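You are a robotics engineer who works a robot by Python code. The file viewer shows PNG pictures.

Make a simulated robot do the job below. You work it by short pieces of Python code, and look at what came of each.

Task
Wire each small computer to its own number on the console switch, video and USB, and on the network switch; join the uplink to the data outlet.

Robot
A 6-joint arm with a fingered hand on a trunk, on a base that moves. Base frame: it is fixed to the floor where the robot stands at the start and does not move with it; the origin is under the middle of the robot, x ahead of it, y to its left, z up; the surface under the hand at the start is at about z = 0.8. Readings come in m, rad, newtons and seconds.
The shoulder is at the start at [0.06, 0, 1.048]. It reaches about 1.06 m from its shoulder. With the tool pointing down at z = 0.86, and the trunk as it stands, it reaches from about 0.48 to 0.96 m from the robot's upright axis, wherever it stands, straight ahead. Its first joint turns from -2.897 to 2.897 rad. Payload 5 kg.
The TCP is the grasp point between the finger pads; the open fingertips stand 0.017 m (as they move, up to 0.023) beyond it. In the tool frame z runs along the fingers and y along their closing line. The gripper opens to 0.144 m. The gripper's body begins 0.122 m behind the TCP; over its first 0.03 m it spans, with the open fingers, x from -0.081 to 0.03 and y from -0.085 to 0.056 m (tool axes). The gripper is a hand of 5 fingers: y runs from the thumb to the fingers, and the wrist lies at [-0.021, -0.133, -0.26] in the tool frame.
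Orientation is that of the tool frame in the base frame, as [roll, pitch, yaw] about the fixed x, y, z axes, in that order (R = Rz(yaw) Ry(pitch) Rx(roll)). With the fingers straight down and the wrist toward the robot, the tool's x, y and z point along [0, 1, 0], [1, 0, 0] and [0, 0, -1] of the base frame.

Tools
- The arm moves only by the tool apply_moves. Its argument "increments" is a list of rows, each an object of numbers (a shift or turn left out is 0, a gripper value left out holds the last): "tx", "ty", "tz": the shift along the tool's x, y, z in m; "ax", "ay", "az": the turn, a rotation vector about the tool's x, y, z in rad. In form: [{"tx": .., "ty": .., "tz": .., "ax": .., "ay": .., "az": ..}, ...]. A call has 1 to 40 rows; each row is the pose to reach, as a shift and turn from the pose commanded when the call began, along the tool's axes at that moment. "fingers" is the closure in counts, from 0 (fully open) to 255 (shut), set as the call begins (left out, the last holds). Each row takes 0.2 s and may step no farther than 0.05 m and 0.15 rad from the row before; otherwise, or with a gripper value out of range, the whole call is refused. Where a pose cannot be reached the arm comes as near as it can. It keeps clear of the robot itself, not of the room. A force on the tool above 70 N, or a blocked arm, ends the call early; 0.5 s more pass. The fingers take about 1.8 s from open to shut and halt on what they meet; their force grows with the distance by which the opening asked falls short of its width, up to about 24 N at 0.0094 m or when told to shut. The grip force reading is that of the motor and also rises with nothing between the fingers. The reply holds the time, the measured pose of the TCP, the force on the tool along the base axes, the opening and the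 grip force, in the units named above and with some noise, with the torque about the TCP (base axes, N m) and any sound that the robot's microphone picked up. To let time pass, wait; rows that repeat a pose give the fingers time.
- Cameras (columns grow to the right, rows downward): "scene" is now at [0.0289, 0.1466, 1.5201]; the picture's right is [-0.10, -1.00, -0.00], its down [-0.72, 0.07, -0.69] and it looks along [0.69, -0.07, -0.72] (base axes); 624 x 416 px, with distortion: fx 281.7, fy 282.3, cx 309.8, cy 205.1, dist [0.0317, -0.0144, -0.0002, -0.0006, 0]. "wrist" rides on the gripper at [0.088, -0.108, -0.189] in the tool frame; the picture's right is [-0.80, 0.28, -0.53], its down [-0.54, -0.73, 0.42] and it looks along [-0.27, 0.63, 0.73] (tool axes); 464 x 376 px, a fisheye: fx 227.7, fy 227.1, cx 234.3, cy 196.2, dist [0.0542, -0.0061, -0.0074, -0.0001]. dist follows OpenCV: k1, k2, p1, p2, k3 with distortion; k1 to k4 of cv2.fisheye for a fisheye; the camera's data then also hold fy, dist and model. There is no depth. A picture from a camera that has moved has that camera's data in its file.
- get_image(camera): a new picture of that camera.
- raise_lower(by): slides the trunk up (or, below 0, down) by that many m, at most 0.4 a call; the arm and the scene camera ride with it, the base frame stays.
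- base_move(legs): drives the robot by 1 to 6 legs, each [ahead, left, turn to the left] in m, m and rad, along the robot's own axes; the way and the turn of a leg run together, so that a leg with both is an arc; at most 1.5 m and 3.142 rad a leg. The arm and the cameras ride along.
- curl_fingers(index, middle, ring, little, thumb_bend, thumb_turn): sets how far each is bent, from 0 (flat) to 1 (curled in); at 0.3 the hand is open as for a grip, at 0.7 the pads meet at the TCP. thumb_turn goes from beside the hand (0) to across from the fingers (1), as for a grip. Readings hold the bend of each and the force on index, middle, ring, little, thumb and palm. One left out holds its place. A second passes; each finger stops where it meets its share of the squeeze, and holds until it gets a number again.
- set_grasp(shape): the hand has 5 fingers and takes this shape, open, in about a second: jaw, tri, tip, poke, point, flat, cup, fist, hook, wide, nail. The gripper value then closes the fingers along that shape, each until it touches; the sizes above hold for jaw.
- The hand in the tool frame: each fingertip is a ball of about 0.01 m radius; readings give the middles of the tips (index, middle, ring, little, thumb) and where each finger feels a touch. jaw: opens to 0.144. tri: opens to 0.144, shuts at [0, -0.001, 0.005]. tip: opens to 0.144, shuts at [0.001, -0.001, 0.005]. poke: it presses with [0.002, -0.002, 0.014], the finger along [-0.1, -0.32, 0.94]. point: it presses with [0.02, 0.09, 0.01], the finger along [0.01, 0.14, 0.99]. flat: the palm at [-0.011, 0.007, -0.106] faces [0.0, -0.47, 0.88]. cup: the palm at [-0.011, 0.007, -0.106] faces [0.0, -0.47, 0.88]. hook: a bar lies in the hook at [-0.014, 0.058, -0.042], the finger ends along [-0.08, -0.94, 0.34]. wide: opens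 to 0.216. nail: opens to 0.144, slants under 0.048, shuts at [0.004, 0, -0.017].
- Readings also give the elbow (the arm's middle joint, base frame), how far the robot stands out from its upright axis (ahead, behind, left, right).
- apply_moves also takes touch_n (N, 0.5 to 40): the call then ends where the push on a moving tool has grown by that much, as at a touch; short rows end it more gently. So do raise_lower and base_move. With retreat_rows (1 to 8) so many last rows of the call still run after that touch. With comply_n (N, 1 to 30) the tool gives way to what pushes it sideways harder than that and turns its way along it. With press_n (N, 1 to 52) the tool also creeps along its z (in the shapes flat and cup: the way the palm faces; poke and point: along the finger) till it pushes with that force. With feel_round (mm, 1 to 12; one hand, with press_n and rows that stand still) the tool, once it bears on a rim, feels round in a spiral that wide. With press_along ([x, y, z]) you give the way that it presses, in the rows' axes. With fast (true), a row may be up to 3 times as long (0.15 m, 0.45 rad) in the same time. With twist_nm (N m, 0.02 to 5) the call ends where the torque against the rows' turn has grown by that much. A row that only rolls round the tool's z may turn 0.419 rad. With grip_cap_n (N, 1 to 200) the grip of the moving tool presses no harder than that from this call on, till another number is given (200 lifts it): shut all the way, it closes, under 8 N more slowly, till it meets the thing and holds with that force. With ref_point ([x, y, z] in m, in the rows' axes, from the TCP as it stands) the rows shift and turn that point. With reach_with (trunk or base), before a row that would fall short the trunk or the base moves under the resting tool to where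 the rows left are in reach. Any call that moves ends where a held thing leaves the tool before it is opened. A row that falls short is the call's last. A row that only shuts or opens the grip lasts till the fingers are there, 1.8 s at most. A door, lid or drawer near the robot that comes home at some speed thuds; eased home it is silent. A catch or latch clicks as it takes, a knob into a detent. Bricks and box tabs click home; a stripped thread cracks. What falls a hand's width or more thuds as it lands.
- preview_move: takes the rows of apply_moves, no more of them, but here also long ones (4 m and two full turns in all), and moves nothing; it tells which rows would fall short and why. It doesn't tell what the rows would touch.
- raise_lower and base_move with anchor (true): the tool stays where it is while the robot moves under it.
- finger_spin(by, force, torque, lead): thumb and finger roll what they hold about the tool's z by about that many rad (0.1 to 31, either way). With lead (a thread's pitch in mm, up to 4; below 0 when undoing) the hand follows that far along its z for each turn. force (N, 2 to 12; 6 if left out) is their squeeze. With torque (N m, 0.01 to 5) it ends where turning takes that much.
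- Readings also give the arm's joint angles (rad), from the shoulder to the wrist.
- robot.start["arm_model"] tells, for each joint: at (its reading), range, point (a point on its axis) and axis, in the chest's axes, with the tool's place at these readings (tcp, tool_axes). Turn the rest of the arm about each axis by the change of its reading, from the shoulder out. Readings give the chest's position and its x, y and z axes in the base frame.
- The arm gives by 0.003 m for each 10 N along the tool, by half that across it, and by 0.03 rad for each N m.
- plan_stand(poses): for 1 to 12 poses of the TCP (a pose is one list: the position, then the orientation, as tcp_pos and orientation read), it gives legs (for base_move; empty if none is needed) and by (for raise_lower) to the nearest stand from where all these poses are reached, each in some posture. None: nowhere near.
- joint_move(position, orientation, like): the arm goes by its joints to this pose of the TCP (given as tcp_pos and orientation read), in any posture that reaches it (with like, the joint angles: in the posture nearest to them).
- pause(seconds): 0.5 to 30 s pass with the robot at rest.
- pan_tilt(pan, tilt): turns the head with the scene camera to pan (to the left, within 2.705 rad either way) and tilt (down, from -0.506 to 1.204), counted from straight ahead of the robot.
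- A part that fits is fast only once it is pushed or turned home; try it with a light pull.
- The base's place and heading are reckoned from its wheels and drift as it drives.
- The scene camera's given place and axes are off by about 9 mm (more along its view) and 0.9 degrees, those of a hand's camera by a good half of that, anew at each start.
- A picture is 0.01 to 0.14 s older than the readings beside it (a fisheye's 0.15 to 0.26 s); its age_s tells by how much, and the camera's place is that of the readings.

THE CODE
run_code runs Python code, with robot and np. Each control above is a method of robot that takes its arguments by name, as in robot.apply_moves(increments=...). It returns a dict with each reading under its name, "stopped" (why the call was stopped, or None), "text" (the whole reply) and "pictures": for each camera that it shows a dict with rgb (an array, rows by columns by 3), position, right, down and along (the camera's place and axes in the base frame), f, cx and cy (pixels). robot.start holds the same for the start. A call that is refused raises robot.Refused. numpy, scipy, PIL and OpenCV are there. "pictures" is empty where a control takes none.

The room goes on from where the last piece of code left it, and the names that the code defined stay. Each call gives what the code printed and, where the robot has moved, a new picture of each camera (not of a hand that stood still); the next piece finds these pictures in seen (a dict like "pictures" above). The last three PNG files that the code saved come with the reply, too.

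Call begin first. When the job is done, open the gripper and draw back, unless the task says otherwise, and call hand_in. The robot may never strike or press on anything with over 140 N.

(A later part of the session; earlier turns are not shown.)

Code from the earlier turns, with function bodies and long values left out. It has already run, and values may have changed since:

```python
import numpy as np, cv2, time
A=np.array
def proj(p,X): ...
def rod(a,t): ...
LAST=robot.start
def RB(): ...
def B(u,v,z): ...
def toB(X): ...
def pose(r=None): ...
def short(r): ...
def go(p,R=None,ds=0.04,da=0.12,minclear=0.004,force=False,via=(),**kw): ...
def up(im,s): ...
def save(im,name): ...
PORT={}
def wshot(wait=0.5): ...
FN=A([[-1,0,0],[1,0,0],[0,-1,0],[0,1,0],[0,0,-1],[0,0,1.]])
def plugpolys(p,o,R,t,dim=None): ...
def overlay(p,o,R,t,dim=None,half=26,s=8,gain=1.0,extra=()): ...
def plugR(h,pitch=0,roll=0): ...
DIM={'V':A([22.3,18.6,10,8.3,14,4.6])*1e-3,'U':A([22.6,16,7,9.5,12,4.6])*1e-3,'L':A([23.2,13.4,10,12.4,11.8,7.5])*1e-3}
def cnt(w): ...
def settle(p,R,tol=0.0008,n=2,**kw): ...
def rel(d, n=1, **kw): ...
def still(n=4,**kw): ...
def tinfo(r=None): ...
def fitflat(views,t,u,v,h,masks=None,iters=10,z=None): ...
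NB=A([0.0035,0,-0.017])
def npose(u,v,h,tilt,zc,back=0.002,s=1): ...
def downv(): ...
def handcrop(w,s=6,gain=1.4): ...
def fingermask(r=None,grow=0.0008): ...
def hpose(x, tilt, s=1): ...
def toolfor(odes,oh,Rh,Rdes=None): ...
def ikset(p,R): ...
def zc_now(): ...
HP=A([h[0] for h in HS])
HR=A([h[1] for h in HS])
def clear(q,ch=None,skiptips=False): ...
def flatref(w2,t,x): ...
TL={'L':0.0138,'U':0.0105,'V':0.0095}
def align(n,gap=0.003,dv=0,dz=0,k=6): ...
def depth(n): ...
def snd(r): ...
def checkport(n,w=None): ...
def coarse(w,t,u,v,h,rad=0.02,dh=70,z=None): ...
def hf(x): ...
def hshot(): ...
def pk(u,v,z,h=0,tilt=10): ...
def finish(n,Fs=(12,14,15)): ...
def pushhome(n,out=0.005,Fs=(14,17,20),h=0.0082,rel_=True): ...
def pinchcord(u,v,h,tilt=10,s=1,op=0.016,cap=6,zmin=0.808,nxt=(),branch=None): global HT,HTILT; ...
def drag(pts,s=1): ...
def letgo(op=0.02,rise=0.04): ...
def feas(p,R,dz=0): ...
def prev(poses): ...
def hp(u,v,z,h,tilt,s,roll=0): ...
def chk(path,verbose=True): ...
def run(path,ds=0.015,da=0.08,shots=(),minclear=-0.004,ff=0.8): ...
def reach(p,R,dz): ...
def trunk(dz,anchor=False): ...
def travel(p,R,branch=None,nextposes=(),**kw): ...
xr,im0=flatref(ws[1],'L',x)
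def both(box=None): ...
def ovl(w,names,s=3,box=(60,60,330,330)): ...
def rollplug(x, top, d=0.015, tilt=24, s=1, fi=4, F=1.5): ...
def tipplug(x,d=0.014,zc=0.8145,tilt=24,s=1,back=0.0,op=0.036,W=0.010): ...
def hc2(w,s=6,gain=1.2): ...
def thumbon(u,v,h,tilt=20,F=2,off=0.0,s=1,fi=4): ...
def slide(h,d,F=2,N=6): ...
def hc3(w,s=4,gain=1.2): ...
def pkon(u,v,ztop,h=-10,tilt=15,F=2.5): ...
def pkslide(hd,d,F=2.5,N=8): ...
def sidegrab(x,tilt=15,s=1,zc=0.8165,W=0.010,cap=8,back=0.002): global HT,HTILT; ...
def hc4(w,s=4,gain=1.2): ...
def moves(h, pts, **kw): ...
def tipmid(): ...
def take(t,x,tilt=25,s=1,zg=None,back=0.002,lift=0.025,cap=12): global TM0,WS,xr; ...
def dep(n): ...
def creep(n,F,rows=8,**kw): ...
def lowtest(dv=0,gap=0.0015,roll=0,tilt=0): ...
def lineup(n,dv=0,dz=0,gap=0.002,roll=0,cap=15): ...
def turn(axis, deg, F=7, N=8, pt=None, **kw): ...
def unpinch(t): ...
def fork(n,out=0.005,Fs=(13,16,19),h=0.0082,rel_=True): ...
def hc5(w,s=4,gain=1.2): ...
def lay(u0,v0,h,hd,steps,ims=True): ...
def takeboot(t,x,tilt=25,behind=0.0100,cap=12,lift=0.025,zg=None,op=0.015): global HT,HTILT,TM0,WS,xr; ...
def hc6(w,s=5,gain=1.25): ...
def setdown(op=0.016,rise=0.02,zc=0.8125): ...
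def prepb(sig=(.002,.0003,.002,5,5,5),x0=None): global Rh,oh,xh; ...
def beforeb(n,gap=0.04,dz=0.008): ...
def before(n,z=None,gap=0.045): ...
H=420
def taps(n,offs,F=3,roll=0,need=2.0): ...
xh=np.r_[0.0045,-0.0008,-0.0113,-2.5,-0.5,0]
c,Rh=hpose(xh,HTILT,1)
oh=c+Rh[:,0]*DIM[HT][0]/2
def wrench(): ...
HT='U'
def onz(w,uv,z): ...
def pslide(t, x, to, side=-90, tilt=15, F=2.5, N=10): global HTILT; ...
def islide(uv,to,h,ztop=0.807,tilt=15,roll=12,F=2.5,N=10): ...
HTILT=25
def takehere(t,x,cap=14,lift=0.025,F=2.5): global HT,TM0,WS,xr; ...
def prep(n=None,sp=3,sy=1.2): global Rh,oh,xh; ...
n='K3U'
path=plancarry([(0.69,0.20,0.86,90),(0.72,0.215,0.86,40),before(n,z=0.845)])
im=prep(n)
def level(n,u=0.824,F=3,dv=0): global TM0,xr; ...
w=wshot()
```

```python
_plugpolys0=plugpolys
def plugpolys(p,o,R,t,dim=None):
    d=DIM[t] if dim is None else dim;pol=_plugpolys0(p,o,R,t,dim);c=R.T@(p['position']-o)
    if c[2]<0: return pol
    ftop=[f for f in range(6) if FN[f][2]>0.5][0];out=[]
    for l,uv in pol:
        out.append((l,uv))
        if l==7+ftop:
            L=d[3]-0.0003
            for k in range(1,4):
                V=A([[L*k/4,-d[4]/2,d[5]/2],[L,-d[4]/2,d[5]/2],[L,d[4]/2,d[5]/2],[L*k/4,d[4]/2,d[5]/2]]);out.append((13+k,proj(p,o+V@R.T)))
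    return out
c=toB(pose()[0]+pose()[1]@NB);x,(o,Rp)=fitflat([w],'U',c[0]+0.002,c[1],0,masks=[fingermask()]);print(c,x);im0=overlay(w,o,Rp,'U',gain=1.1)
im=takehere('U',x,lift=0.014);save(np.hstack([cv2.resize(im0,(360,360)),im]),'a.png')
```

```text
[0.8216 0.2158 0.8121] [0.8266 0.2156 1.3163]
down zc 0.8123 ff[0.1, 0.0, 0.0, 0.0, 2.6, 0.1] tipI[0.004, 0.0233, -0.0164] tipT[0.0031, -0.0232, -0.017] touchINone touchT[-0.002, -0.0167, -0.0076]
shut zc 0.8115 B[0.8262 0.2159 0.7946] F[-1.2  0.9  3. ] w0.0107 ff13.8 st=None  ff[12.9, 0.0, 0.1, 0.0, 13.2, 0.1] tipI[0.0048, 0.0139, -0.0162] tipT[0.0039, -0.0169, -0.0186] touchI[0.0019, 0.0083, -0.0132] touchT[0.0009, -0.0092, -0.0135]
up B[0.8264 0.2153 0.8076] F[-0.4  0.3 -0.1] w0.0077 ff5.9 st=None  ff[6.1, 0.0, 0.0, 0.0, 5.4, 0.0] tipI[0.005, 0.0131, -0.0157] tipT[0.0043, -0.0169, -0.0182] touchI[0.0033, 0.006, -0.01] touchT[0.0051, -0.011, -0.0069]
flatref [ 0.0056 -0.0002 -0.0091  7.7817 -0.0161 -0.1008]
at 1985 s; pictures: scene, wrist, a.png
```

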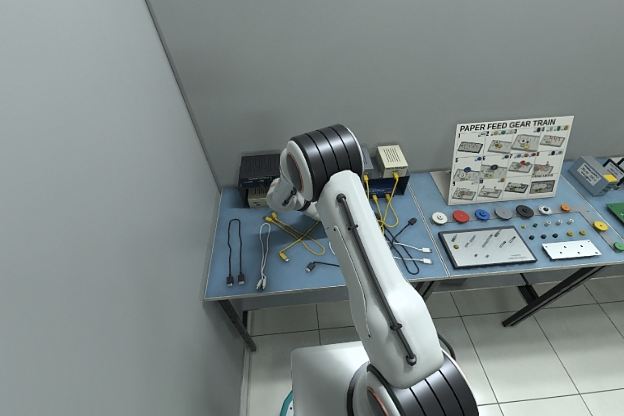

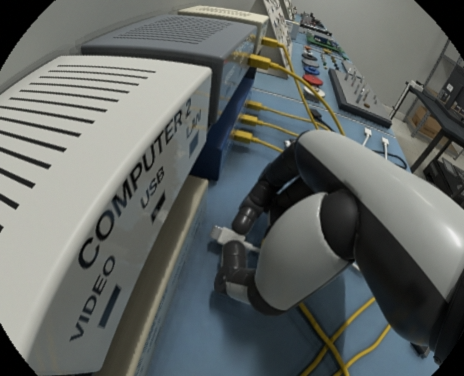

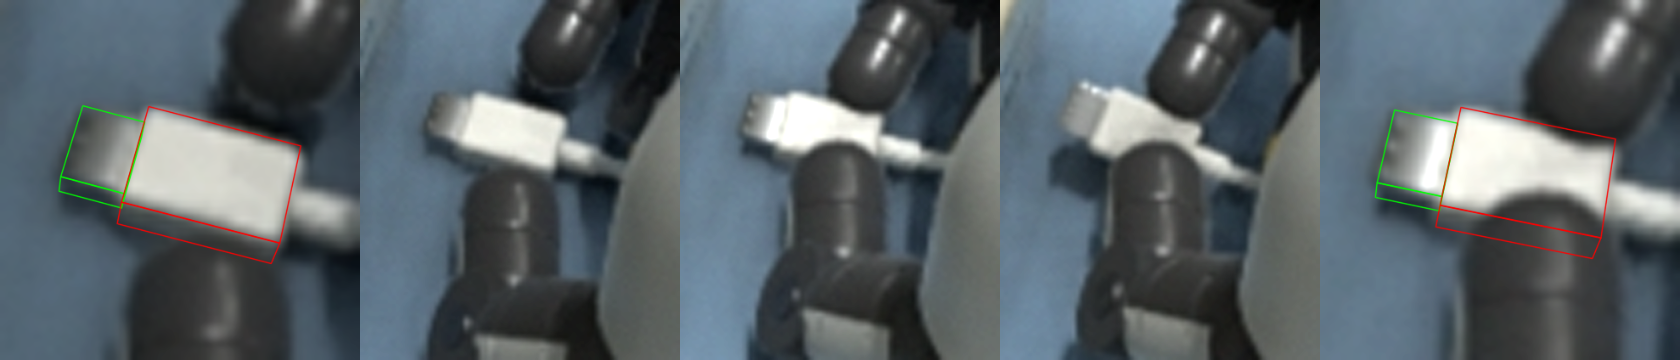

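```python
setdown(op=0.024,rise=0.02,zc=0.813)
print(np.round(HP,3),HR)
for nn in ['K3U','K2U','K1U','P3U','P2U','P1U']:
    b=toB(PORT[nn])
    for tilt in (0,5,10,15):
        p,R=npose(0.8625-0.003-0.0113,b[1],0,tilt,b[2]+0.008,back=0.002)
        S=ikset(p,R);print(nn,tilt,[(np.round(q,2).tolist(),clear(q)) for q in S if q[5]<0][:1])
```

```text
set zc 0.8173 ff[6.8, 0.0, 0.0, 0.0, 7.5, 0.1] tipI[0.005, 0.0131, -0.0157] tipT[0.0043, -0.0169, -0.0182] touchI[0.0054, 0.0068, -0.0104] touchT[0.0061, -0.0104, -0.0086]
[[ 0.004  0.    -0.017]
 [ 0.004  0.022 -0.017]
 [ 0.003 -0.024 -0.018]
 [ 0.003  0.045 -0.03 ]
 [ 0.003 -0.055 -0.018]
 [ 0.005  0.05  -0.06 ]
 [ 0.005 -0.06  -0.06 ]
 [ 0.005  0.035 -0.09 ]
 [-0.06   0.025 -0.1  ]
 [ 0.005 -0.06  -0.09 ]
 [-0.055 -0.01  -0.14 ]
 [ 0.    -0.01  -0.14 ]
 [-0.02  -0.06  -0.17 ]
 [ 0.088 -0.108 -0.189]] [0.011 0.01  0.01  0.011 0.011 0.014 0.022 0.02  0.022 0.025 0.03  0.034 0.05  0.03 ]
K3U 0 [([-0.26, 1.06, 0.0, 1.21, 2.86, -1.38, -0.53], (-0.014201411376080414, 'rack', 11))]
K3U 5 [([-0.27, 1.01, 0.0, 1.32, 2.75, -1.27, -0.45], (-0.0038271011892769616, 'rack', 9))]
K3U 10 [([-0.28, 0.97, 0.0, 1.41, 2.64, -1.18, -0.35], (0.0002901749436276177, 'rack', 6))]
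K3U 15 [([-0.29, 0.94, 0.0, 1.49, 2.53, -1.09, -0.23], (0.0039794542734795865, 'rack', 6))]
K2U 0 []
K2U 5 []
K2U 10 [([-0.43, 1.07, 0.0, 1.22, 2.8, -1.35, -0.28], (0.0002888300165565724, 'rack', 6))]
K2U 15 [([-0.44, 1.03, 0.0, 1.31, 2.69, -1.26, -0.17], (0.0039852469229230345, 'rack', 6))]
K1U 0 []
K1U 5 []
K1U 10 []
K1U 15 []
P3U 0 [([-0.1, 0.81, 0.0, 1.36, 2.83, -1.38, -0.71], (-0.001108754567753157, 'rack', 6))]
P3U 5 [([-0.1, 0.76, 0.0, 1.46, 2.73, -1.26, -0.65], (0.0016804720670948285, 'rack', 6))]
P3U 10 [([-0.11, 0.72, 0.0, 1.55, 2.63, -1.16, -0.56], (0.004510213047196163, 'rack', 6))]
P3U 15 [([-0.11, 0.68, 0.0, 1.63, 2.52, -1.06, -0.46], (0.005299787301868874, 'rack', 0))]
P2U 0 []
P2U 5 []
P2U 10 [([-0.36, 0.82, 0.0, 1.36, 2.82, -1.4, -0.38], (0.0045043808840636995, 'rack', 6))]
P2U 15 [([-0.37, 0.78, 0.0, 1.45, 2.72, -1.31, -0.29], (0.005302050919311695, 'rack', 0))]
P1U 0 []
P1U 5 []
P1U 10 []
P1U 15 []
at 1991 s; pictures: scene, wrist
```

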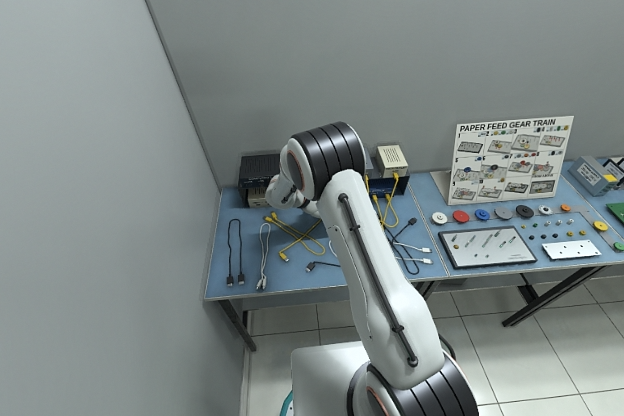

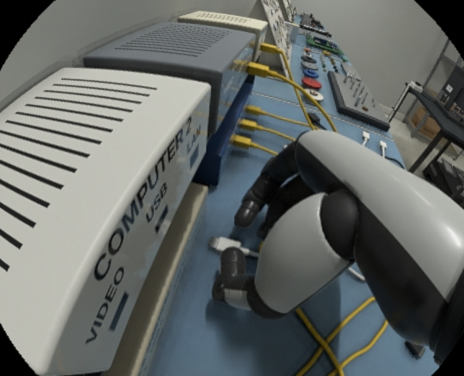

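```python
def look2(t,u,v,h,tilt=None,back=0.035,z=0.85,move=True,rad=0.015,dh=40):
    tilt=tilt or HTILT
    if move: travel(*npose(u,v,h,tilt,z,back=back),branch=-1,fingers=cnt(0.036),grip_cap_n=200)
    w=wshot();c,sc=coarse(w,t,u,v,h,rad,dh,None);x,(o,Rp)=fitflat([w],t,*c,masks=[fingermask()]);print('plug',x,'coarse',np.round(c,3),round(sc,2))
    return x,overlay(w,o,Rp,t,gain=1.1,half=45,s=4),w
def nailtake(t,x,tilt=12,cap=6,back=0.0,lift=0.016,F=3,extra=0.009):
    global HT,HTILT,xr,TM0,WS
    HT=t;HTILT=tilt
    p,R=npose(*x,tilt,0.826,back=back);p=p+plugR(x[2])[:,1]*(-0.001)
    go(p,R,fingers=cnt(DIM[t][1]+extra),grip_cap_n=200);settle(p,R)
    rel([0,0,-(zc_now()-0.8135)],n=6,touch_n=2.5);still(6,press_n=F,press_along=downv());print('down zc %.4f'%zc_now(),tinfo());w1=wshot()
    r=still(10,fingers=255,grip_cap_n=cap,press_n=F,press_along=downv());print('shut zc %.4f'%zc_now(),short(r),tinfo())
    still(4,press_n=1,press_along=downv());w2=wshot();TM0=tipmid();print('ease zc %.4f'%zc_now(),LAST['width'],tinfo())
    r=rel([0,0,lift],n=max(2,int(lift/0.004)));r=still(3);print('up',short(r),tinfo());WS=(w1,w2,wshot())
    im=np.hstack([handcrop(w_,4) for w_ in WS]);xr,im0=flatref(w2,t,x);return np.hstack([im,cv2.resize(im0,(360,360))])
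x,im0,w=look2('U',0.826,0.215,5,tilt=12)
save(im0,'a.png')
```

```text
plug [0.8289 0.2156 2.5018] coarse [ 0.828  0.215 -3.   ] 0.95
at 1993 s; pictures: scene, wrist, a.png
```

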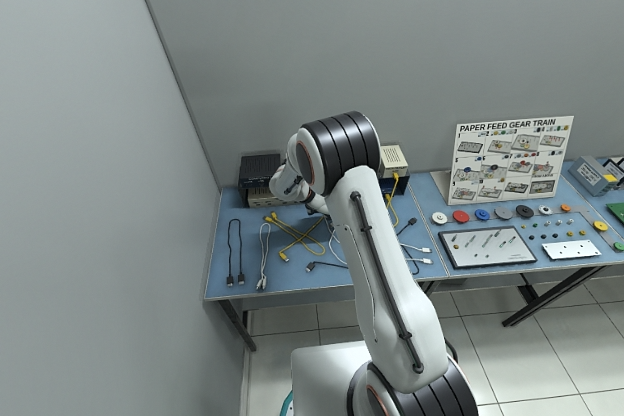

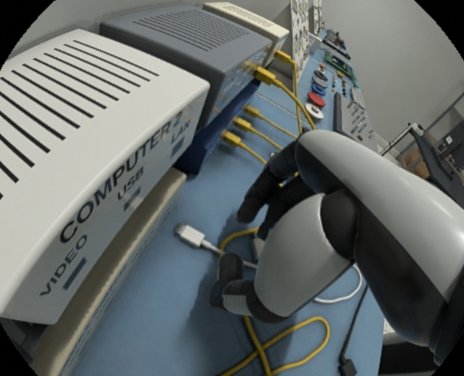

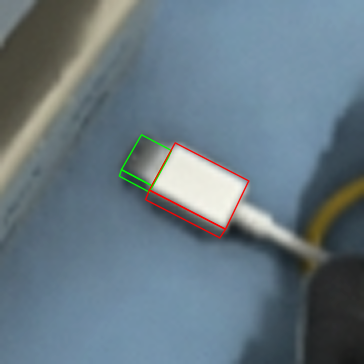

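```python
im=nailtake('U',x,tilt=12,cap=7,back=0.0005);im2=prep(n);save(np.hstack([im,cv2.resize(im2,(360,360))]),'a.png')
```

```text
down zc 0.8114 ff[1.5, 0.0, 0.1, 0.1, 2.4, 0.1] tipI[0.0035, 0.0216, -0.016] tipT[0.0035, -0.0243, -0.0178] touchI[-0.003, 0.0147, -0.007] touchT[-0.0025, -0.015, -0.0055]
shut zc 0.8109 B[0.8284 0.2138 0.7935] F[-0.3  0.8  2.8] w0.0111 ff6.4 st=None  ff[6.0, 0.0, 0.0, 0.0, 7.8, 0.1] tipI[0.0044, 0.0155, -0.0157] tipT[0.0029, -0.0183, -0.0189] touchI[0.0042, 0.0068, -0.015] touchT[0.0013, -0.0101, -0.0122]
ease zc 0.8112 0.0107 ff[5.5, 0.1, 0.0, 0.0, 6.2, 0.0] tipI[0.0044, 0.0155, -0.0157] tipT[0.0029, -0.0183, -0.0189] touchI[0.0038, 0.0057, -0.0148] touchT[0.0013, -0.0101, -0.0137]
up B[0.8277 0.2145 0.8075] F[-0.6  0.2 -0.1] w0.0123 ff2.8 st=None  ff[2.6, 0.0, 0.1, 0.0, 2.3, 0.0] tipI[0.004, 0.0152, -0.0162] tipT[0.0029, -0.0183, -0.0189] touchI[0.0034, 0.0072, -0.015] touchT[0.002, -0.009, -0.015]
flatref [ 0.0024 -0.0005 -0.0106  0.6117  0.2955  0.0859]
hand [ 0.0031 -0.0011 -0.0117  1.0918  3.3907 -0.121 ] ref [ 0.0024 -0.0005 -0.0106  0.6117  0.2955  0.0859] w 0.0123 ff[2.6, 0.1, 0.0, 0.1, 2.3, 0.0] tipI[0.004, 0.0152, -0.0162] tipT[0.0029, -0.0183, -0.0189] touchI[0.0045, 0.0068, -0.0151] touchT[0.0021, -0.0088, -0.0148]
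at 2006 s; pictures: scene, wrist, a.png
```

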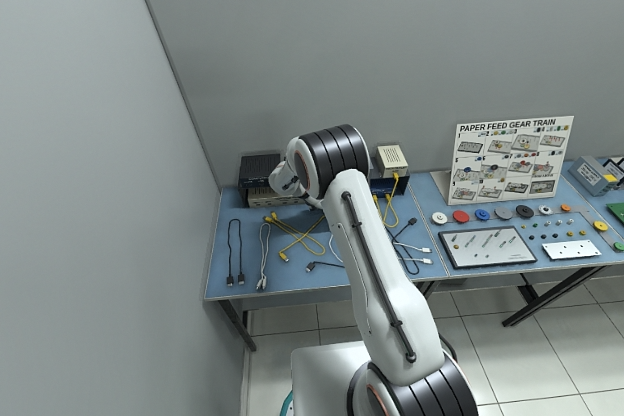

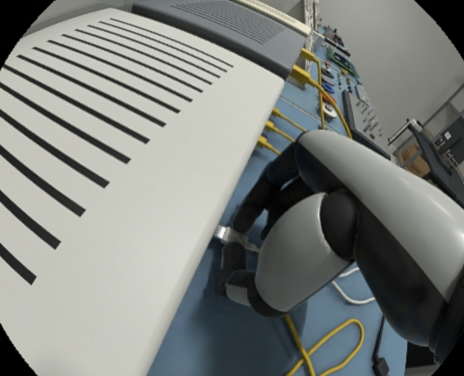

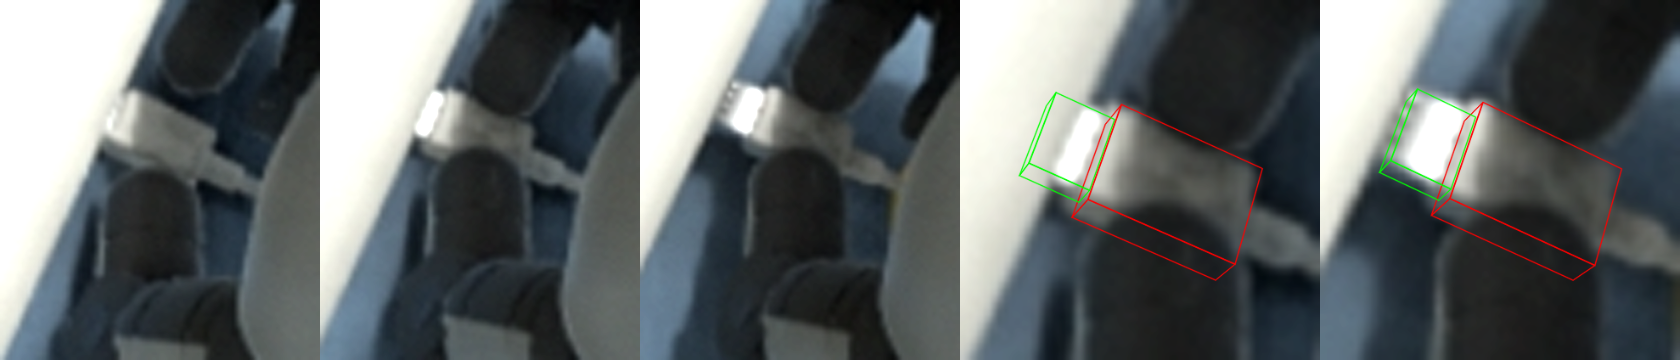

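```python
rel([-0.025,0,0.004],n=5);im2=prep(n);im3=prep(n,sp=1);save(np.hstack([im2,im3]),'a.png')
```

```text
hand [ 0.0027 -0.0011 -0.0101  0.5941  9.7772 -0.1121] ref [ 0.0024 -0.0005 -0.0106  0.6117  0.2955  0.0859] w 0.0123 ff[2.5, 0.1, 0.1, 0.1, 2.3, 0.0] tipI[0.004, 0.0152, -0.0162] tipT[0.0029, -0.0183, -0.0189] touchI[0.0039, 0.0072, -0.015] touchT[0.0016, -0.0086, -0.0141]
hand [ 0.0025 -0.0011 -0.0119 -0.3711  1.5672 -0.0648] ref [ 0.0024 -0.0005 -0.0106  0.6117  0.2955  0.0859] w 0.0123 ff[2.6, 0.1, 0.0, 0.1, 2.3, 0.0] tipI[0.004, 0.0152, -0.0162] tipT[0.0029, -0.0183, -0.0189] touchI[0.0038, 0.0063, -0.0154] touchT[0.0025, -0.0089, -0.0149]
at 2009 s; pictures: scene, wrist, a.png
```

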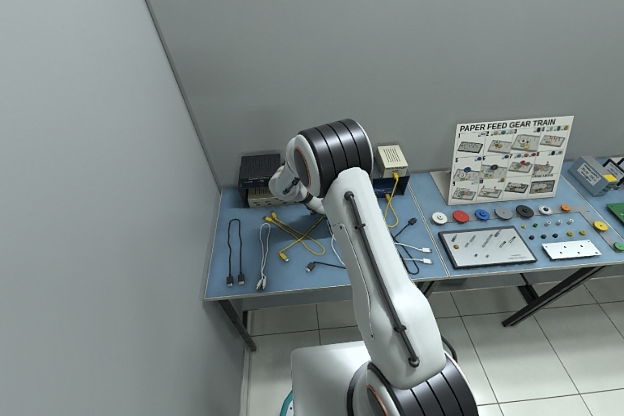

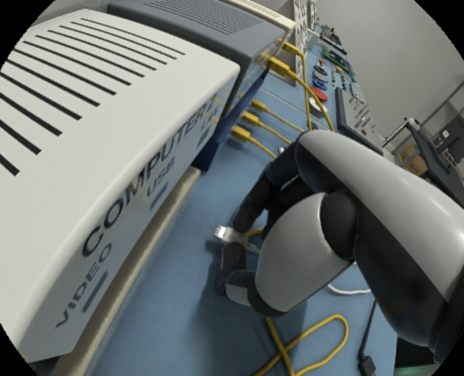

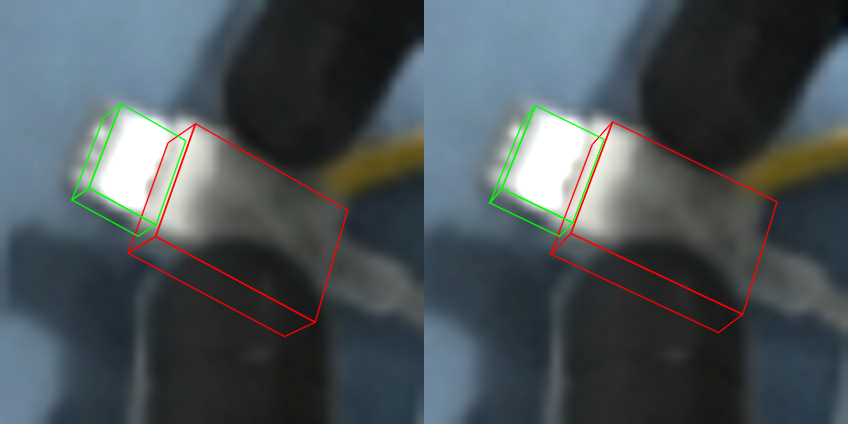

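```python
lineup(n,0,0,cap=8);print(depth(n),tinfo());d,w,r=creep(n,2.5);wrench();save(np.hstack([checkport(n,w),cv2.resize(handcrop(w,4),(420,420))]) if 0 else handcrop(w,4),'a.png')
```

```text
align corr mm [2.8 0.2 0.2]
[-0.9583  0.6615  0.0567] ff[2.9, 0.1, 0.1, 0.0, 2.7, 0.0] tipI[0.0051, 0.0123, -0.0161] tipT[0.0031, -0.0174, -0.0174] touchI[0.0036, 0.0046, -0.0126] touchT[0.0066, -0.0099, -0.0065]
creep 2 N depth [ 1.6 -0.7 -0.6] F [-1.8 -0.1  0.2] ff[3.3, 0.0, 0.1, 0.0, 3.6, 0.0] tipI[0.0036, 0.013, -0.0165] tipT[0.0043, -0.0167, -0.018] touchI[0.0031, 0.0059, -0.0115] touchT[0.0025, -0.0096, -0.0081] []
F [-1.35 -0.03 -0.01] torque about tip Nmm [-19.  21.   3.] rt [0.0221 0.001  0.0122]
at 2020 s; pictures: scene, wrist, a.png
```

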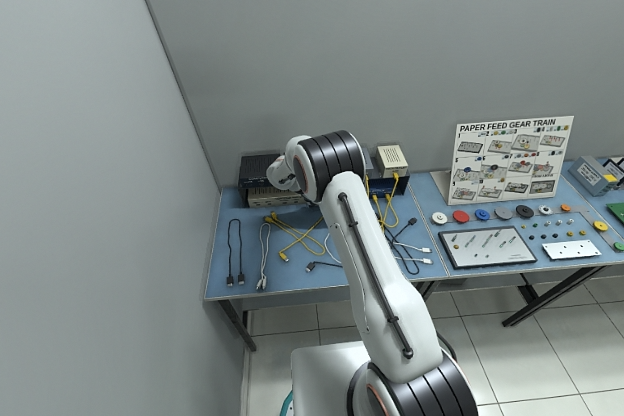

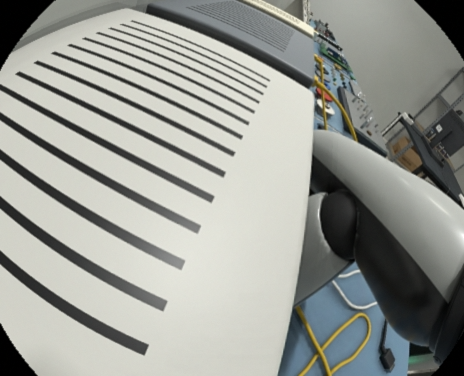

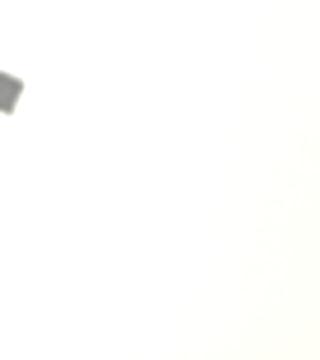

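```python
rel([-0.04,0,0.003],n=10);print(short(LAST),tinfo());w=wshot();save(up(handcrop(w,4),2),'a.png')
```

```text
B[0.8038 0.2172 0.8093] F[0.2 0.3 0. ] w0.0077 ff3.6 st=None  ff[3.0, 0.0, 0.1, 0.1, 3.2, 0.1] tipI[0.0036, 0.013, -0.0165] tipT[0.0043, -0.0167, -0.018] touchI[0.003, 0.006, -0.0121] touchT[0.0039, -0.0091, -0.0073]
at 2022 s; pictures: scene, wrist, a.png
```

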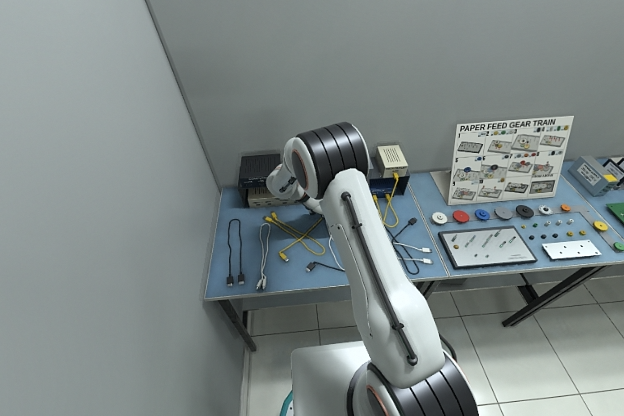

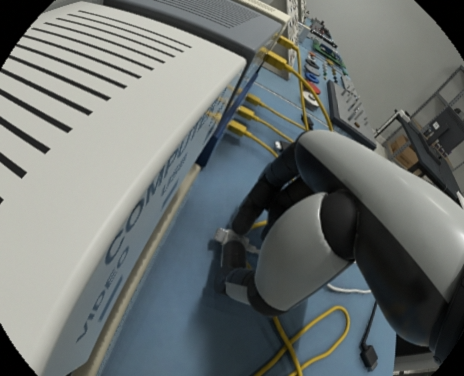

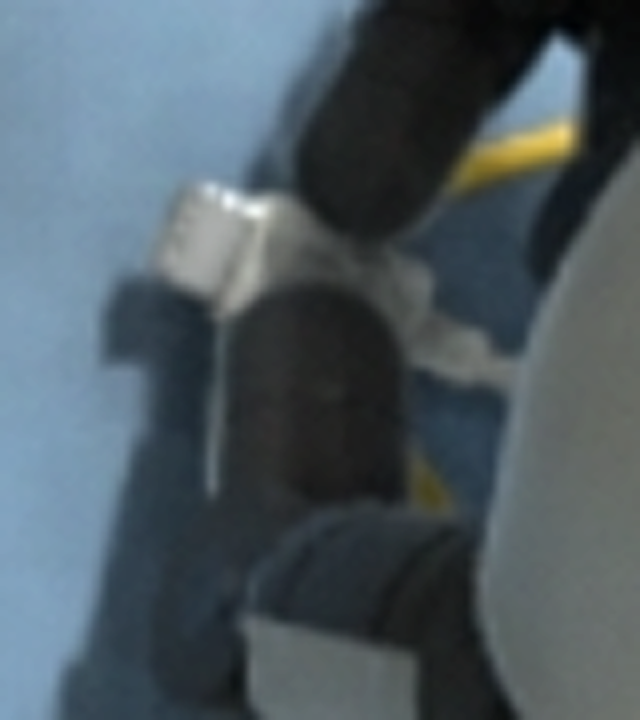

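```python
def lineup(n,dv=0,dz=0,gap=0.002,roll=0,ds=0.005):
    p,R=toolfor(PORT[n]+B(-TL[HT]-gap-0.002,dv/1000,dz/1000),oh,Rh);o=p+R@oh
    R=rod(RB()[:,0],np.radians(roll))@R;p=o-R@oh
    go(p,R,ds=ds,minclear=-0.006);align(n,gap,dv/1000,dz/1000)
go(*npose(0.822,0.216,0,12,0.824,back=0),ds=0.006);setdown(op=0.024,rise=0.02,zc=0.813)
x,im0,w=look2('U',0.822,0.215,0,tilt=22);save(im0,'a.png')
```

```text
set zc 0.8161 ff[5.1, 0.0, 0.0, 0.1, 6.2, 0.0] tipI[0.0055, 0.0136, -0.0169] tipT[0.003, -0.0171, -0.0185] touchI[0.0045, 0.0055, -0.0121] touchT[0.0018, -0.0089, -0.0078]
plug [0.8194 0.2151 4.0444] coarse [0.819 0.215 0.   ] 0.95
at 2032 s; pictures: scene, wrist, a.png
```

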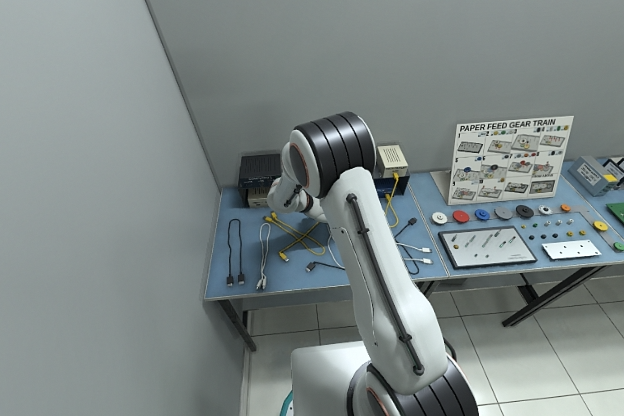

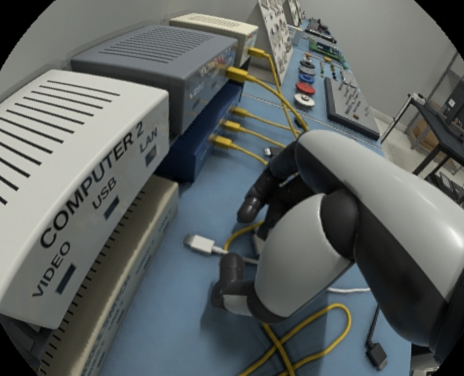

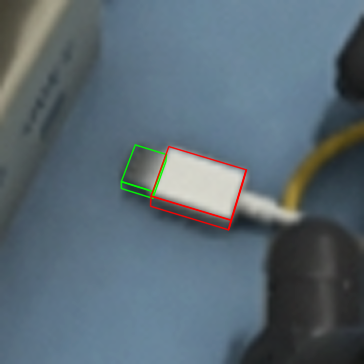

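```python
im=nailtake('U',x,tilt=25,cap=6,back=0.000);im2=prep(n,sp=2);save(np.hstack([im,cv2.resize(im2,(360,360))]),'a.png')
```

```text
down zc 0.8123 ff[0.7, 0.0, 0.0, 0.1, 1.5, 0.0] tipI[0.0034, 0.0228, -0.0156] tipT[0.0031, -0.0239, -0.0187] touchI[-0.0028, 0.0159, -0.0075] touchT[-0.0022, -0.0163, -0.0072]
shut zc 0.8108 B[0.821  0.2133 0.7939] F[-0.9  1.2  2.3] w0.0116 ff5.8 st=None  ff[4.3, 0.0, 0.0, 0.0, 6.9, 0.1] tipI[0.0055, 0.0143, -0.0156] tipT[0.0029, -0.0179, -0.0183] touchI[0.0037, 0.0071, -0.0142] touchT[0.0002, -0.012, -0.013]
ease zc 0.8115 0.0106 ff[4.0, 0.0, 0.1, 0.0, 2.4, 0.0] tipI[0.0038, 0.0152, -0.0153] tipT[0.0039, -0.0176, -0.0182] touchI[0.0023, 0.0065, -0.012] touchT[0.0019, -0.0092, -0.0145]
up B[0.8229 0.2131 0.8084] F[ 0.  -0.5 -0.4] w0.0105 ff3.2 st=None  ff[2.4, 0.0, 0.0, 0.0, 2.3, 0.1] tipI[0.0038, 0.0152, -0.0153] tipT[0.0039, -0.0176, -0.0182] touchI[0.004, 0.0064, -0.0129] touchT[0.0022, -0.009, -0.0146]
flatref [ 0.0026 -0.0002 -0.0094  0.9034  0.0959  0.0194]
hand [ 0.0027 -0.0007 -0.01   -0.5889 -1.3933  0.2418] ref [ 0.0026 -0.0002 -0.0094  0.9034  0.0959  0.0194] w 0.0105 ff[2.3, 0.0, 0.0, 0.0, 2.4, 0.0] tipI[0.0038, 0.0152, -0.0153] tipT[0.0039, -0.0176, -0.0182] touchI[0.0037, 0.0068, -0.0125] touchT[0.0021, -0.0092, -0.0141]
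at 2045 s; pictures: scene, wrist, a.png
```

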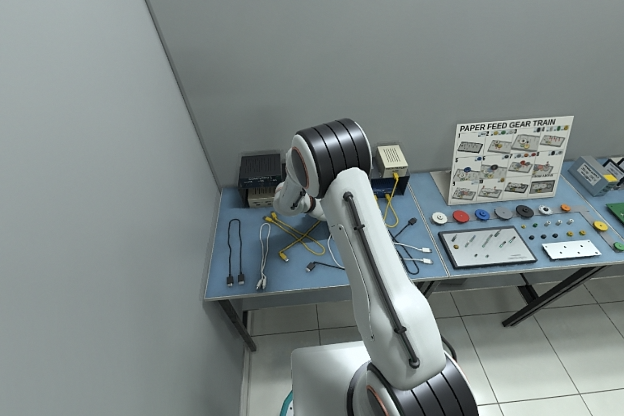

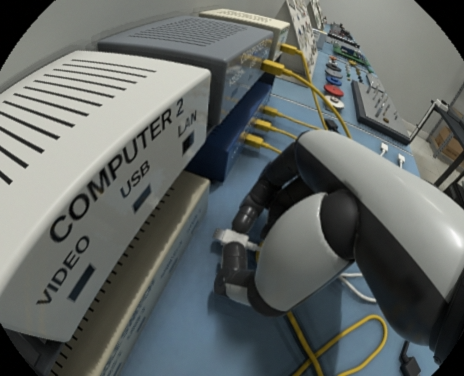

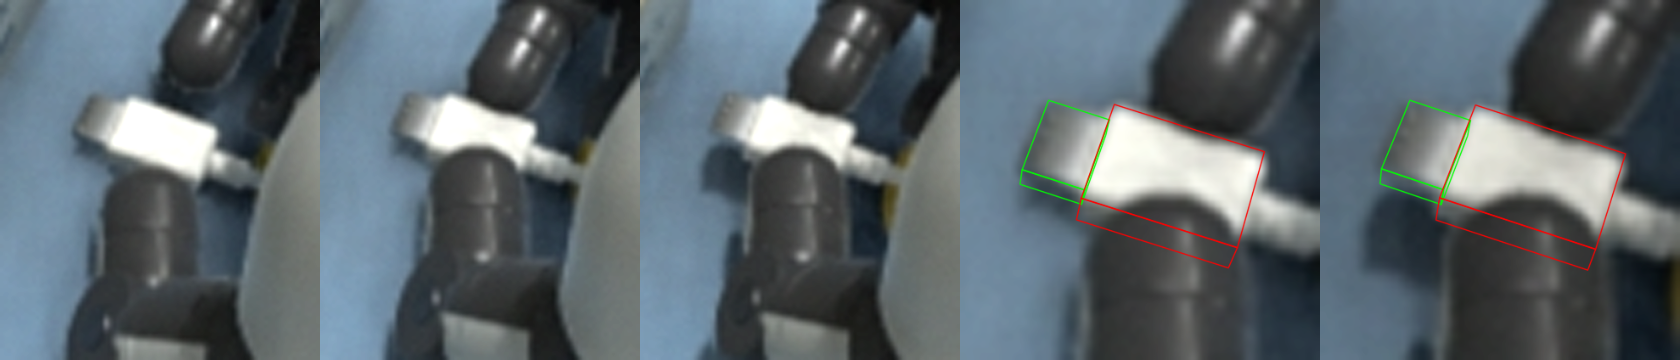

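```python
def setref(x_=None):
    global xh,oh,Rh
    xh=A(xr if x_ is None else x_).copy();c,Rh=hpose(xh,HTILT,1);oh=c+Rh[:,0]*DIM[HT][0]/2
setref((xr+xh)/2*A([1,1,1,1,0,0]));lineup(n,0,0);w0=wshot();print(depth(n),tinfo());d,w,r=creep(n,2.5)
save(np.hstack([cv2.resize(i,(H,H)) for i in (checkport(n,w0),checkport(n,w),handcrop(w,4))]),'a.png')
```

```text
align corr mm [ 3.  -0.8 -1.7]
[-3.324   0.4819 -0.5025] ff[0.1, 0.1, 0.1, 0.0, 0.0, 0.0] tipI[0.0063, 0.0069, -0.016] tipT[0.0029, -0.0095, -0.0181] touchINone touchTNone
creep 2 N depth [ 3.1 -0.5 -1.1] F [-0.   0.2  0.2] ff[0.1, 0.1, 0.0, 0.1, 0.0, 0.0] tipI[0.0063, 0.0069, -0.016] tipT[0.0029, -0.0095, -0.0181] touchINone touchTNone []
at 2053 s; pictures: scene, wrist, a.png
```

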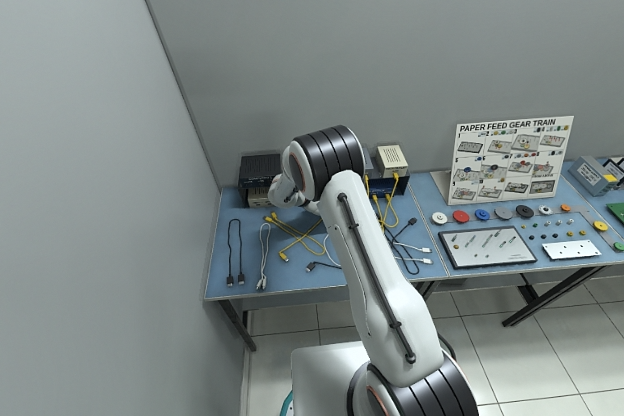

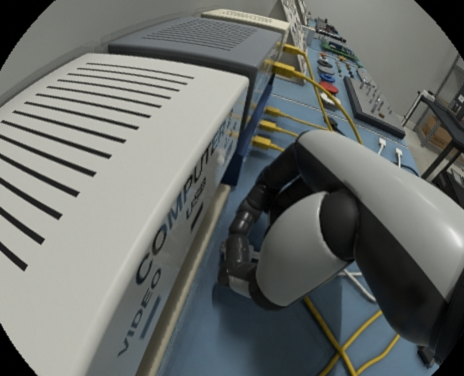

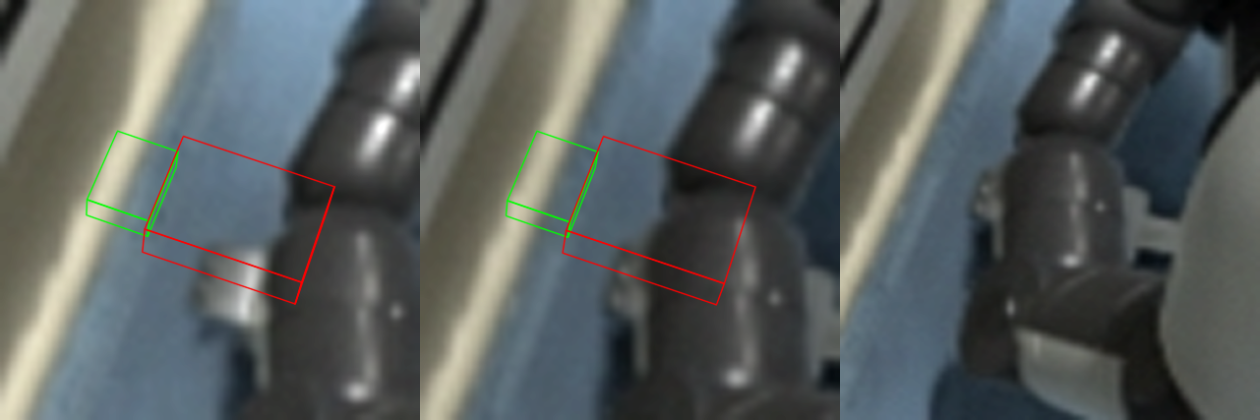

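```python
rel([-0.015,0,0.012],n=3)
x,im0,w=look2('U',0.826,0.215,0,tilt=25);save(im0,'a.png')
def edgetake(t,x,tilt=25,cap=14,back=0.003,lift=0.014,zg=0.8143,extra=0.009):
    global HT,HTILT,xr,TM0,WS
    HT=t;HTILT=tilt
    p,R=npose(*x,tilt,0.826,back=back);p=p+plugR(x[2])[:,1]*(-0.001)
    go(p,R,fingers=cnt(DIM[t][1]+extra),grip_cap_n=200);settle(p,R)
    rel([0,0,-(zc_now()-0.8135)],n=6,touch_n=2.5);still(5,press_n=1.5,press_along=downv());z0=zc_now();print('down zc %.4f'%z0,tinfo())
    rel([0,0,zg-0.8118],n=2);still(2);print('zc %.4f'%zc_now());w1=wshot()
    r=still(10,fingers=255,grip_cap_n=cap);print('shut zc %.4f'%zc_now(),short(r),tinfo());w2=wshot();TM0=tipmid()
    r=rel([0,0,lift],n=max(2,int(lift/0.004)));r=still(3);print('up',short(r),tinfo());WS=(w1,w2,wshot())
    im=np.hstack([handcrop(w_,4) for w_ in WS]);xr,im0=flatref(w2,t,x);return np.hstack([im,cv2.resize(im0,(360,360))])
```

```text
plug [0.835  0.2192 7.1675] coarse [0.835 0.219 4.   ] 0.94
at 2055 s; pictures: scene, wrist, a.png
```

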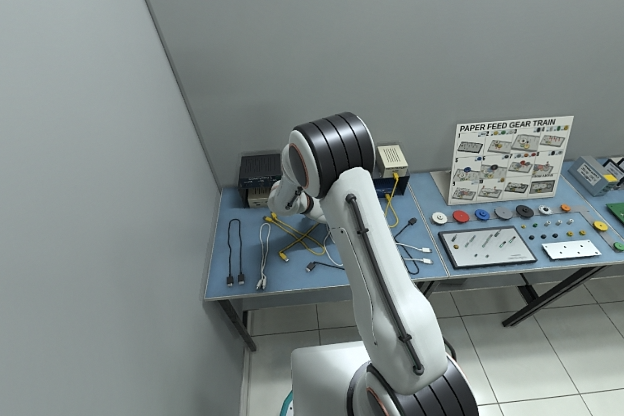

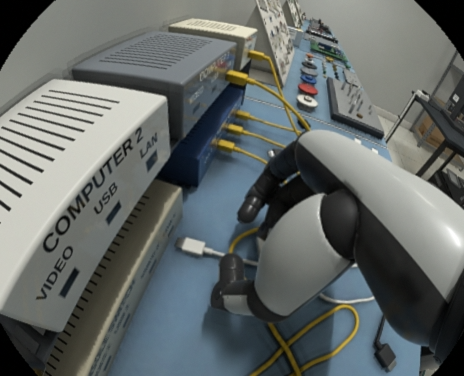

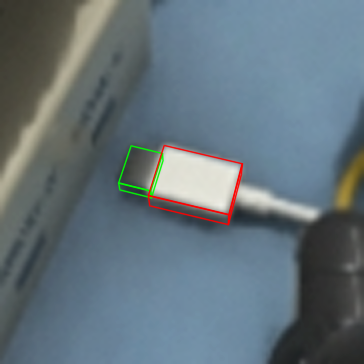

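```python
im=edgetake('U',x,lift=0.008);
for d in ([-0.015,0,0],[0,0.01,0.004],[0,-0.01,0]):
    rel(d,n=4);print(LAST['width'],tinfo())
im2=prep(n,sp=2);save(np.hstack([im,cv2.resize(im2,(360,360))]),'a.png')
```

```text
down zc 0.8119 ff[0.0, 0.0, 0.0, 0.0, 1.5, 0.1] tipI[0.0034, 0.0224, -0.016] tipT[0.0044, -0.0238, -0.0181] touchINone touchT[-0.0015, -0.02, -0.0067]
zc 0.8136
shut zc 0.8138 B[0.8357 0.2188 0.7969] F[-1.2 -1.4  1.2] w0.0097 ff5.9 st=None  ff[5.0, 0.0, 0.0, 0.1, 5.4, 0.1] tipI[0.0056, 0.0142, -0.0155] tipT[0.0031, -0.0171, -0.0174] touchI[-0.0017, 0.0072, -0.0092] touchT[-0.0016, -0.0092, -0.0072]
up B[0.8355 0.2182 0.8038] F[-0.4  0.6 -0.8] w0.0097 ff6.5 st=None  ff[5.0, 0.0, 0.1, 0.0, 5.1, 0.0] tipI[0.0056, 0.0142, -0.0155] tipT[0.0031, -0.0171, -0.0174] touchI[-0.0013, 0.0064, -0.0081] touchT[-0.0019, -0.0086, -0.0084]
flatref [ 0.0028 -0.0007 -0.0072  0.0638 -0.3151  0.4122]
0.0092 ff[4.9, 0.0, 0.0, 0.0, 4.9, 0.0] tipI[0.004, 0.0138, -0.0159] tipT[0.0031, -0.0171, -0.0174] touchI[-0.0002, 0.0061, -0.0095] touchT[-0.0024, -0.0089, -0.0074]
0.0088 ff[5.4, 0.0, 0.0, 0.0, 5.4, 0.0] tipI[0.004, 0.0143, -0.0149] tipT[0.0031, -0.0171, -0.0174] touchI[-0.0001, 0.0075, -0.0087] touchT[-0.0022, -0.0086, -0.0085]
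0.0088 ff[5.5, 0.0, 0.1, 0.0, 5.4, 0.1] tipI[0.004, 0.0143, -0.0149] tipT[0.0031, -0.0171, -0.0174] touchI[0.0007, 0.007, -0.0088] touchT[-0.0023, -0.0096, -0.0084]
hand [ 0.0033 -0.001  -0.0078 -0.397  -0.6104  0.1145] ref [ 0.0028 -0.0007 -0.0072  0.0638 -0.3151  0.4122] w 0.0088 ff[5.5, 0.1, 0.0, 0.0, 5.4, 0.1] tipI[0.004, 0.0143, -0.0149] tipT[0.0031, -0.0171, -0.0174] touchI[-0.0007, 0.0076, -0.0082] touchT[-0.0017, -0.009, -0.0083]
at 2072 s; pictures: scene, wrist, a.png
```

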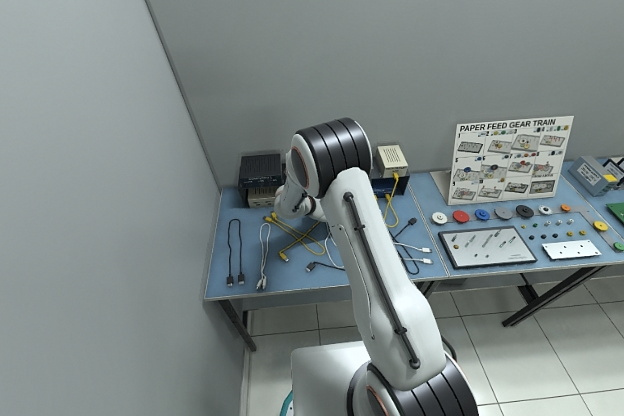

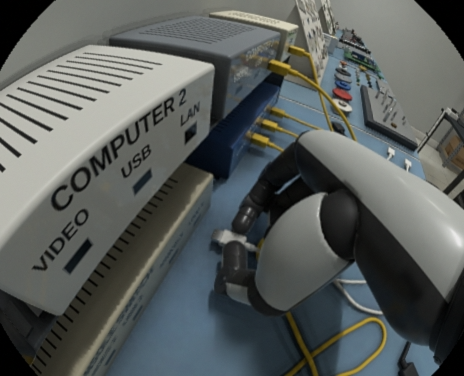

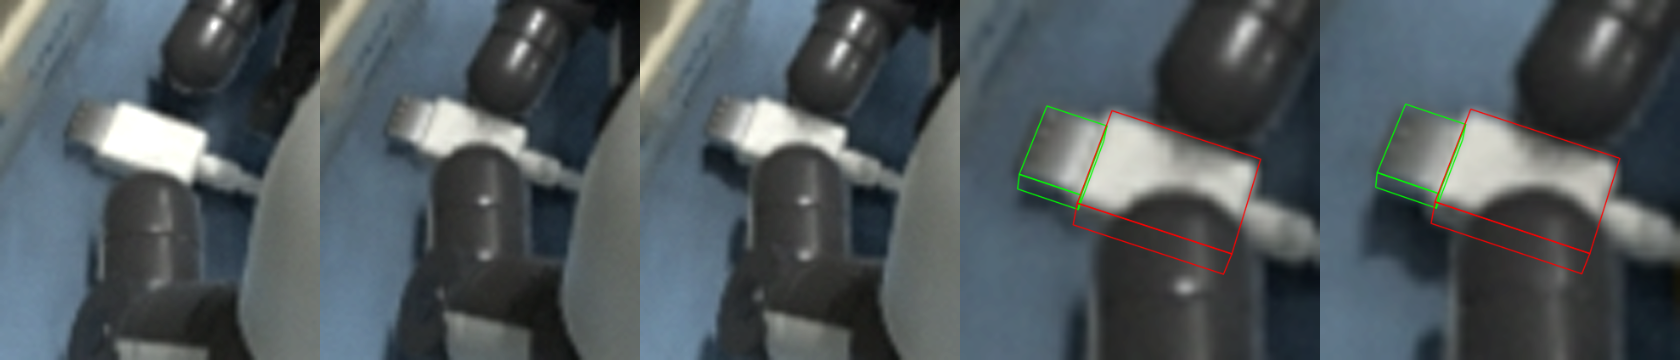

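```python
setref((xr+xh)/2*A([1,1,1,1,0,0]));lineup(n,0,0);w0=wshot();print(depth(n),LAST['width'],tinfo())
if LAST['width']>0.006: d,w,r=creep(n,2.5)
save(np.hstack([cv2.resize(i,(H,H)) for i in (checkport(n,w0),checkport(n,w),handcrop(w,4))]),'a.png')
```

```text
align corr mm [ 2.7  1.9 -0.5]
[-2.7229  0.9875  0.2429] 0.0088 ff[5.4, 0.1, 0.0, 0.1, 5.3, 0.0] tipI[0.004, 0.0143, -0.0149] tipT[0.0031, -0.0171, -0.0174] touchI[-0.0002, 0.0071, -0.0087] touchT[-0.0021, -0.0093, -0.0081]
creep 2 N depth [ 2.  -0.   0.5] F [-1.4 -0.5  0.1] ff[6.0, 0.0, 0.0, 0.0, 5.4, 0.0] tipI[0.004, 0.0143, -0.0149] tipT[0.0031, -0.0171, -0.0174] touchI[0.0, 0.0073, -0.0078] touchT[-0.0021, -0.009, -0.0085] []
at 2080 s; pictures: scene, wrist, a.png
```

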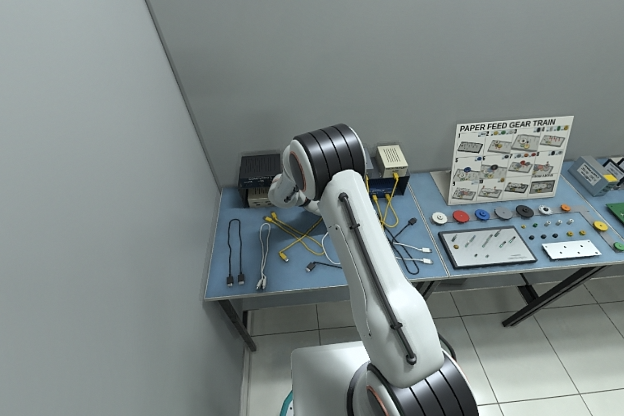

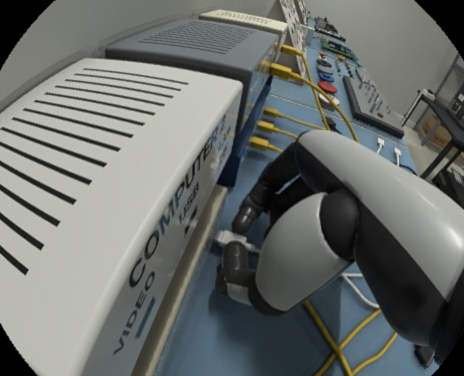

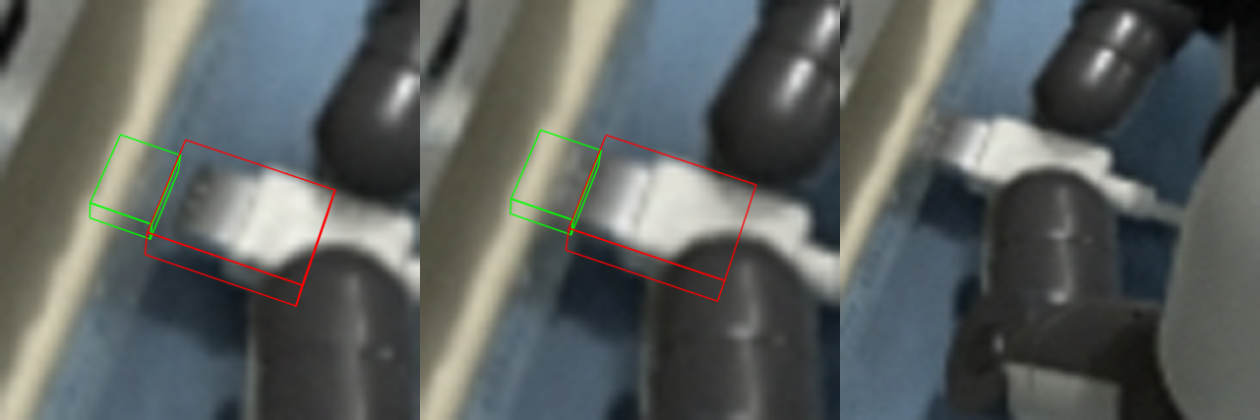

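```python
d,w1,r=creep(n,4);d,w2,r=creep(n,6);wrench()
save(np.hstack([cv2.resize(i,(H,H)) for i in (checkport(n,w1),checkport(n,w2),handcrop(w2,4))]),'a.png')
```

```text
creep 4 N depth [2.9 0.3 1.6] F [-3.3 -0.9  0.1] ff[12.6, 0.0, 0.1, 0.1, 11.3, 0.0] tipI[0.004, 0.0143, -0.0149] tipT[0.0031, -0.0171, -0.0174] touchI[-0.0004, 0.0072, -0.0078] touchT[-0.0035, -0.0091, -0.0075] []
creep 6 N depth [3.4 0.4 1.2] F [-6.2 -1.1  0.1] ff[12.9, 0.1, 0.1, 0.0, 11.6, 0.0] tipI[0.004, 0.0143, -0.0149] tipT[0.0018, -0.0166, -0.0186] touchI[-0.001, 0.0063, -0.0087] touchT[-0.0028, -0.0087, -0.0074] []
F [-6.13 -1.21  0.12] torque about tip Nmm [-1.  9. 21.] rt [0.0214 0.0007 0.008 ]
at 2087 s; pictures: scene, wrist, a.png
```

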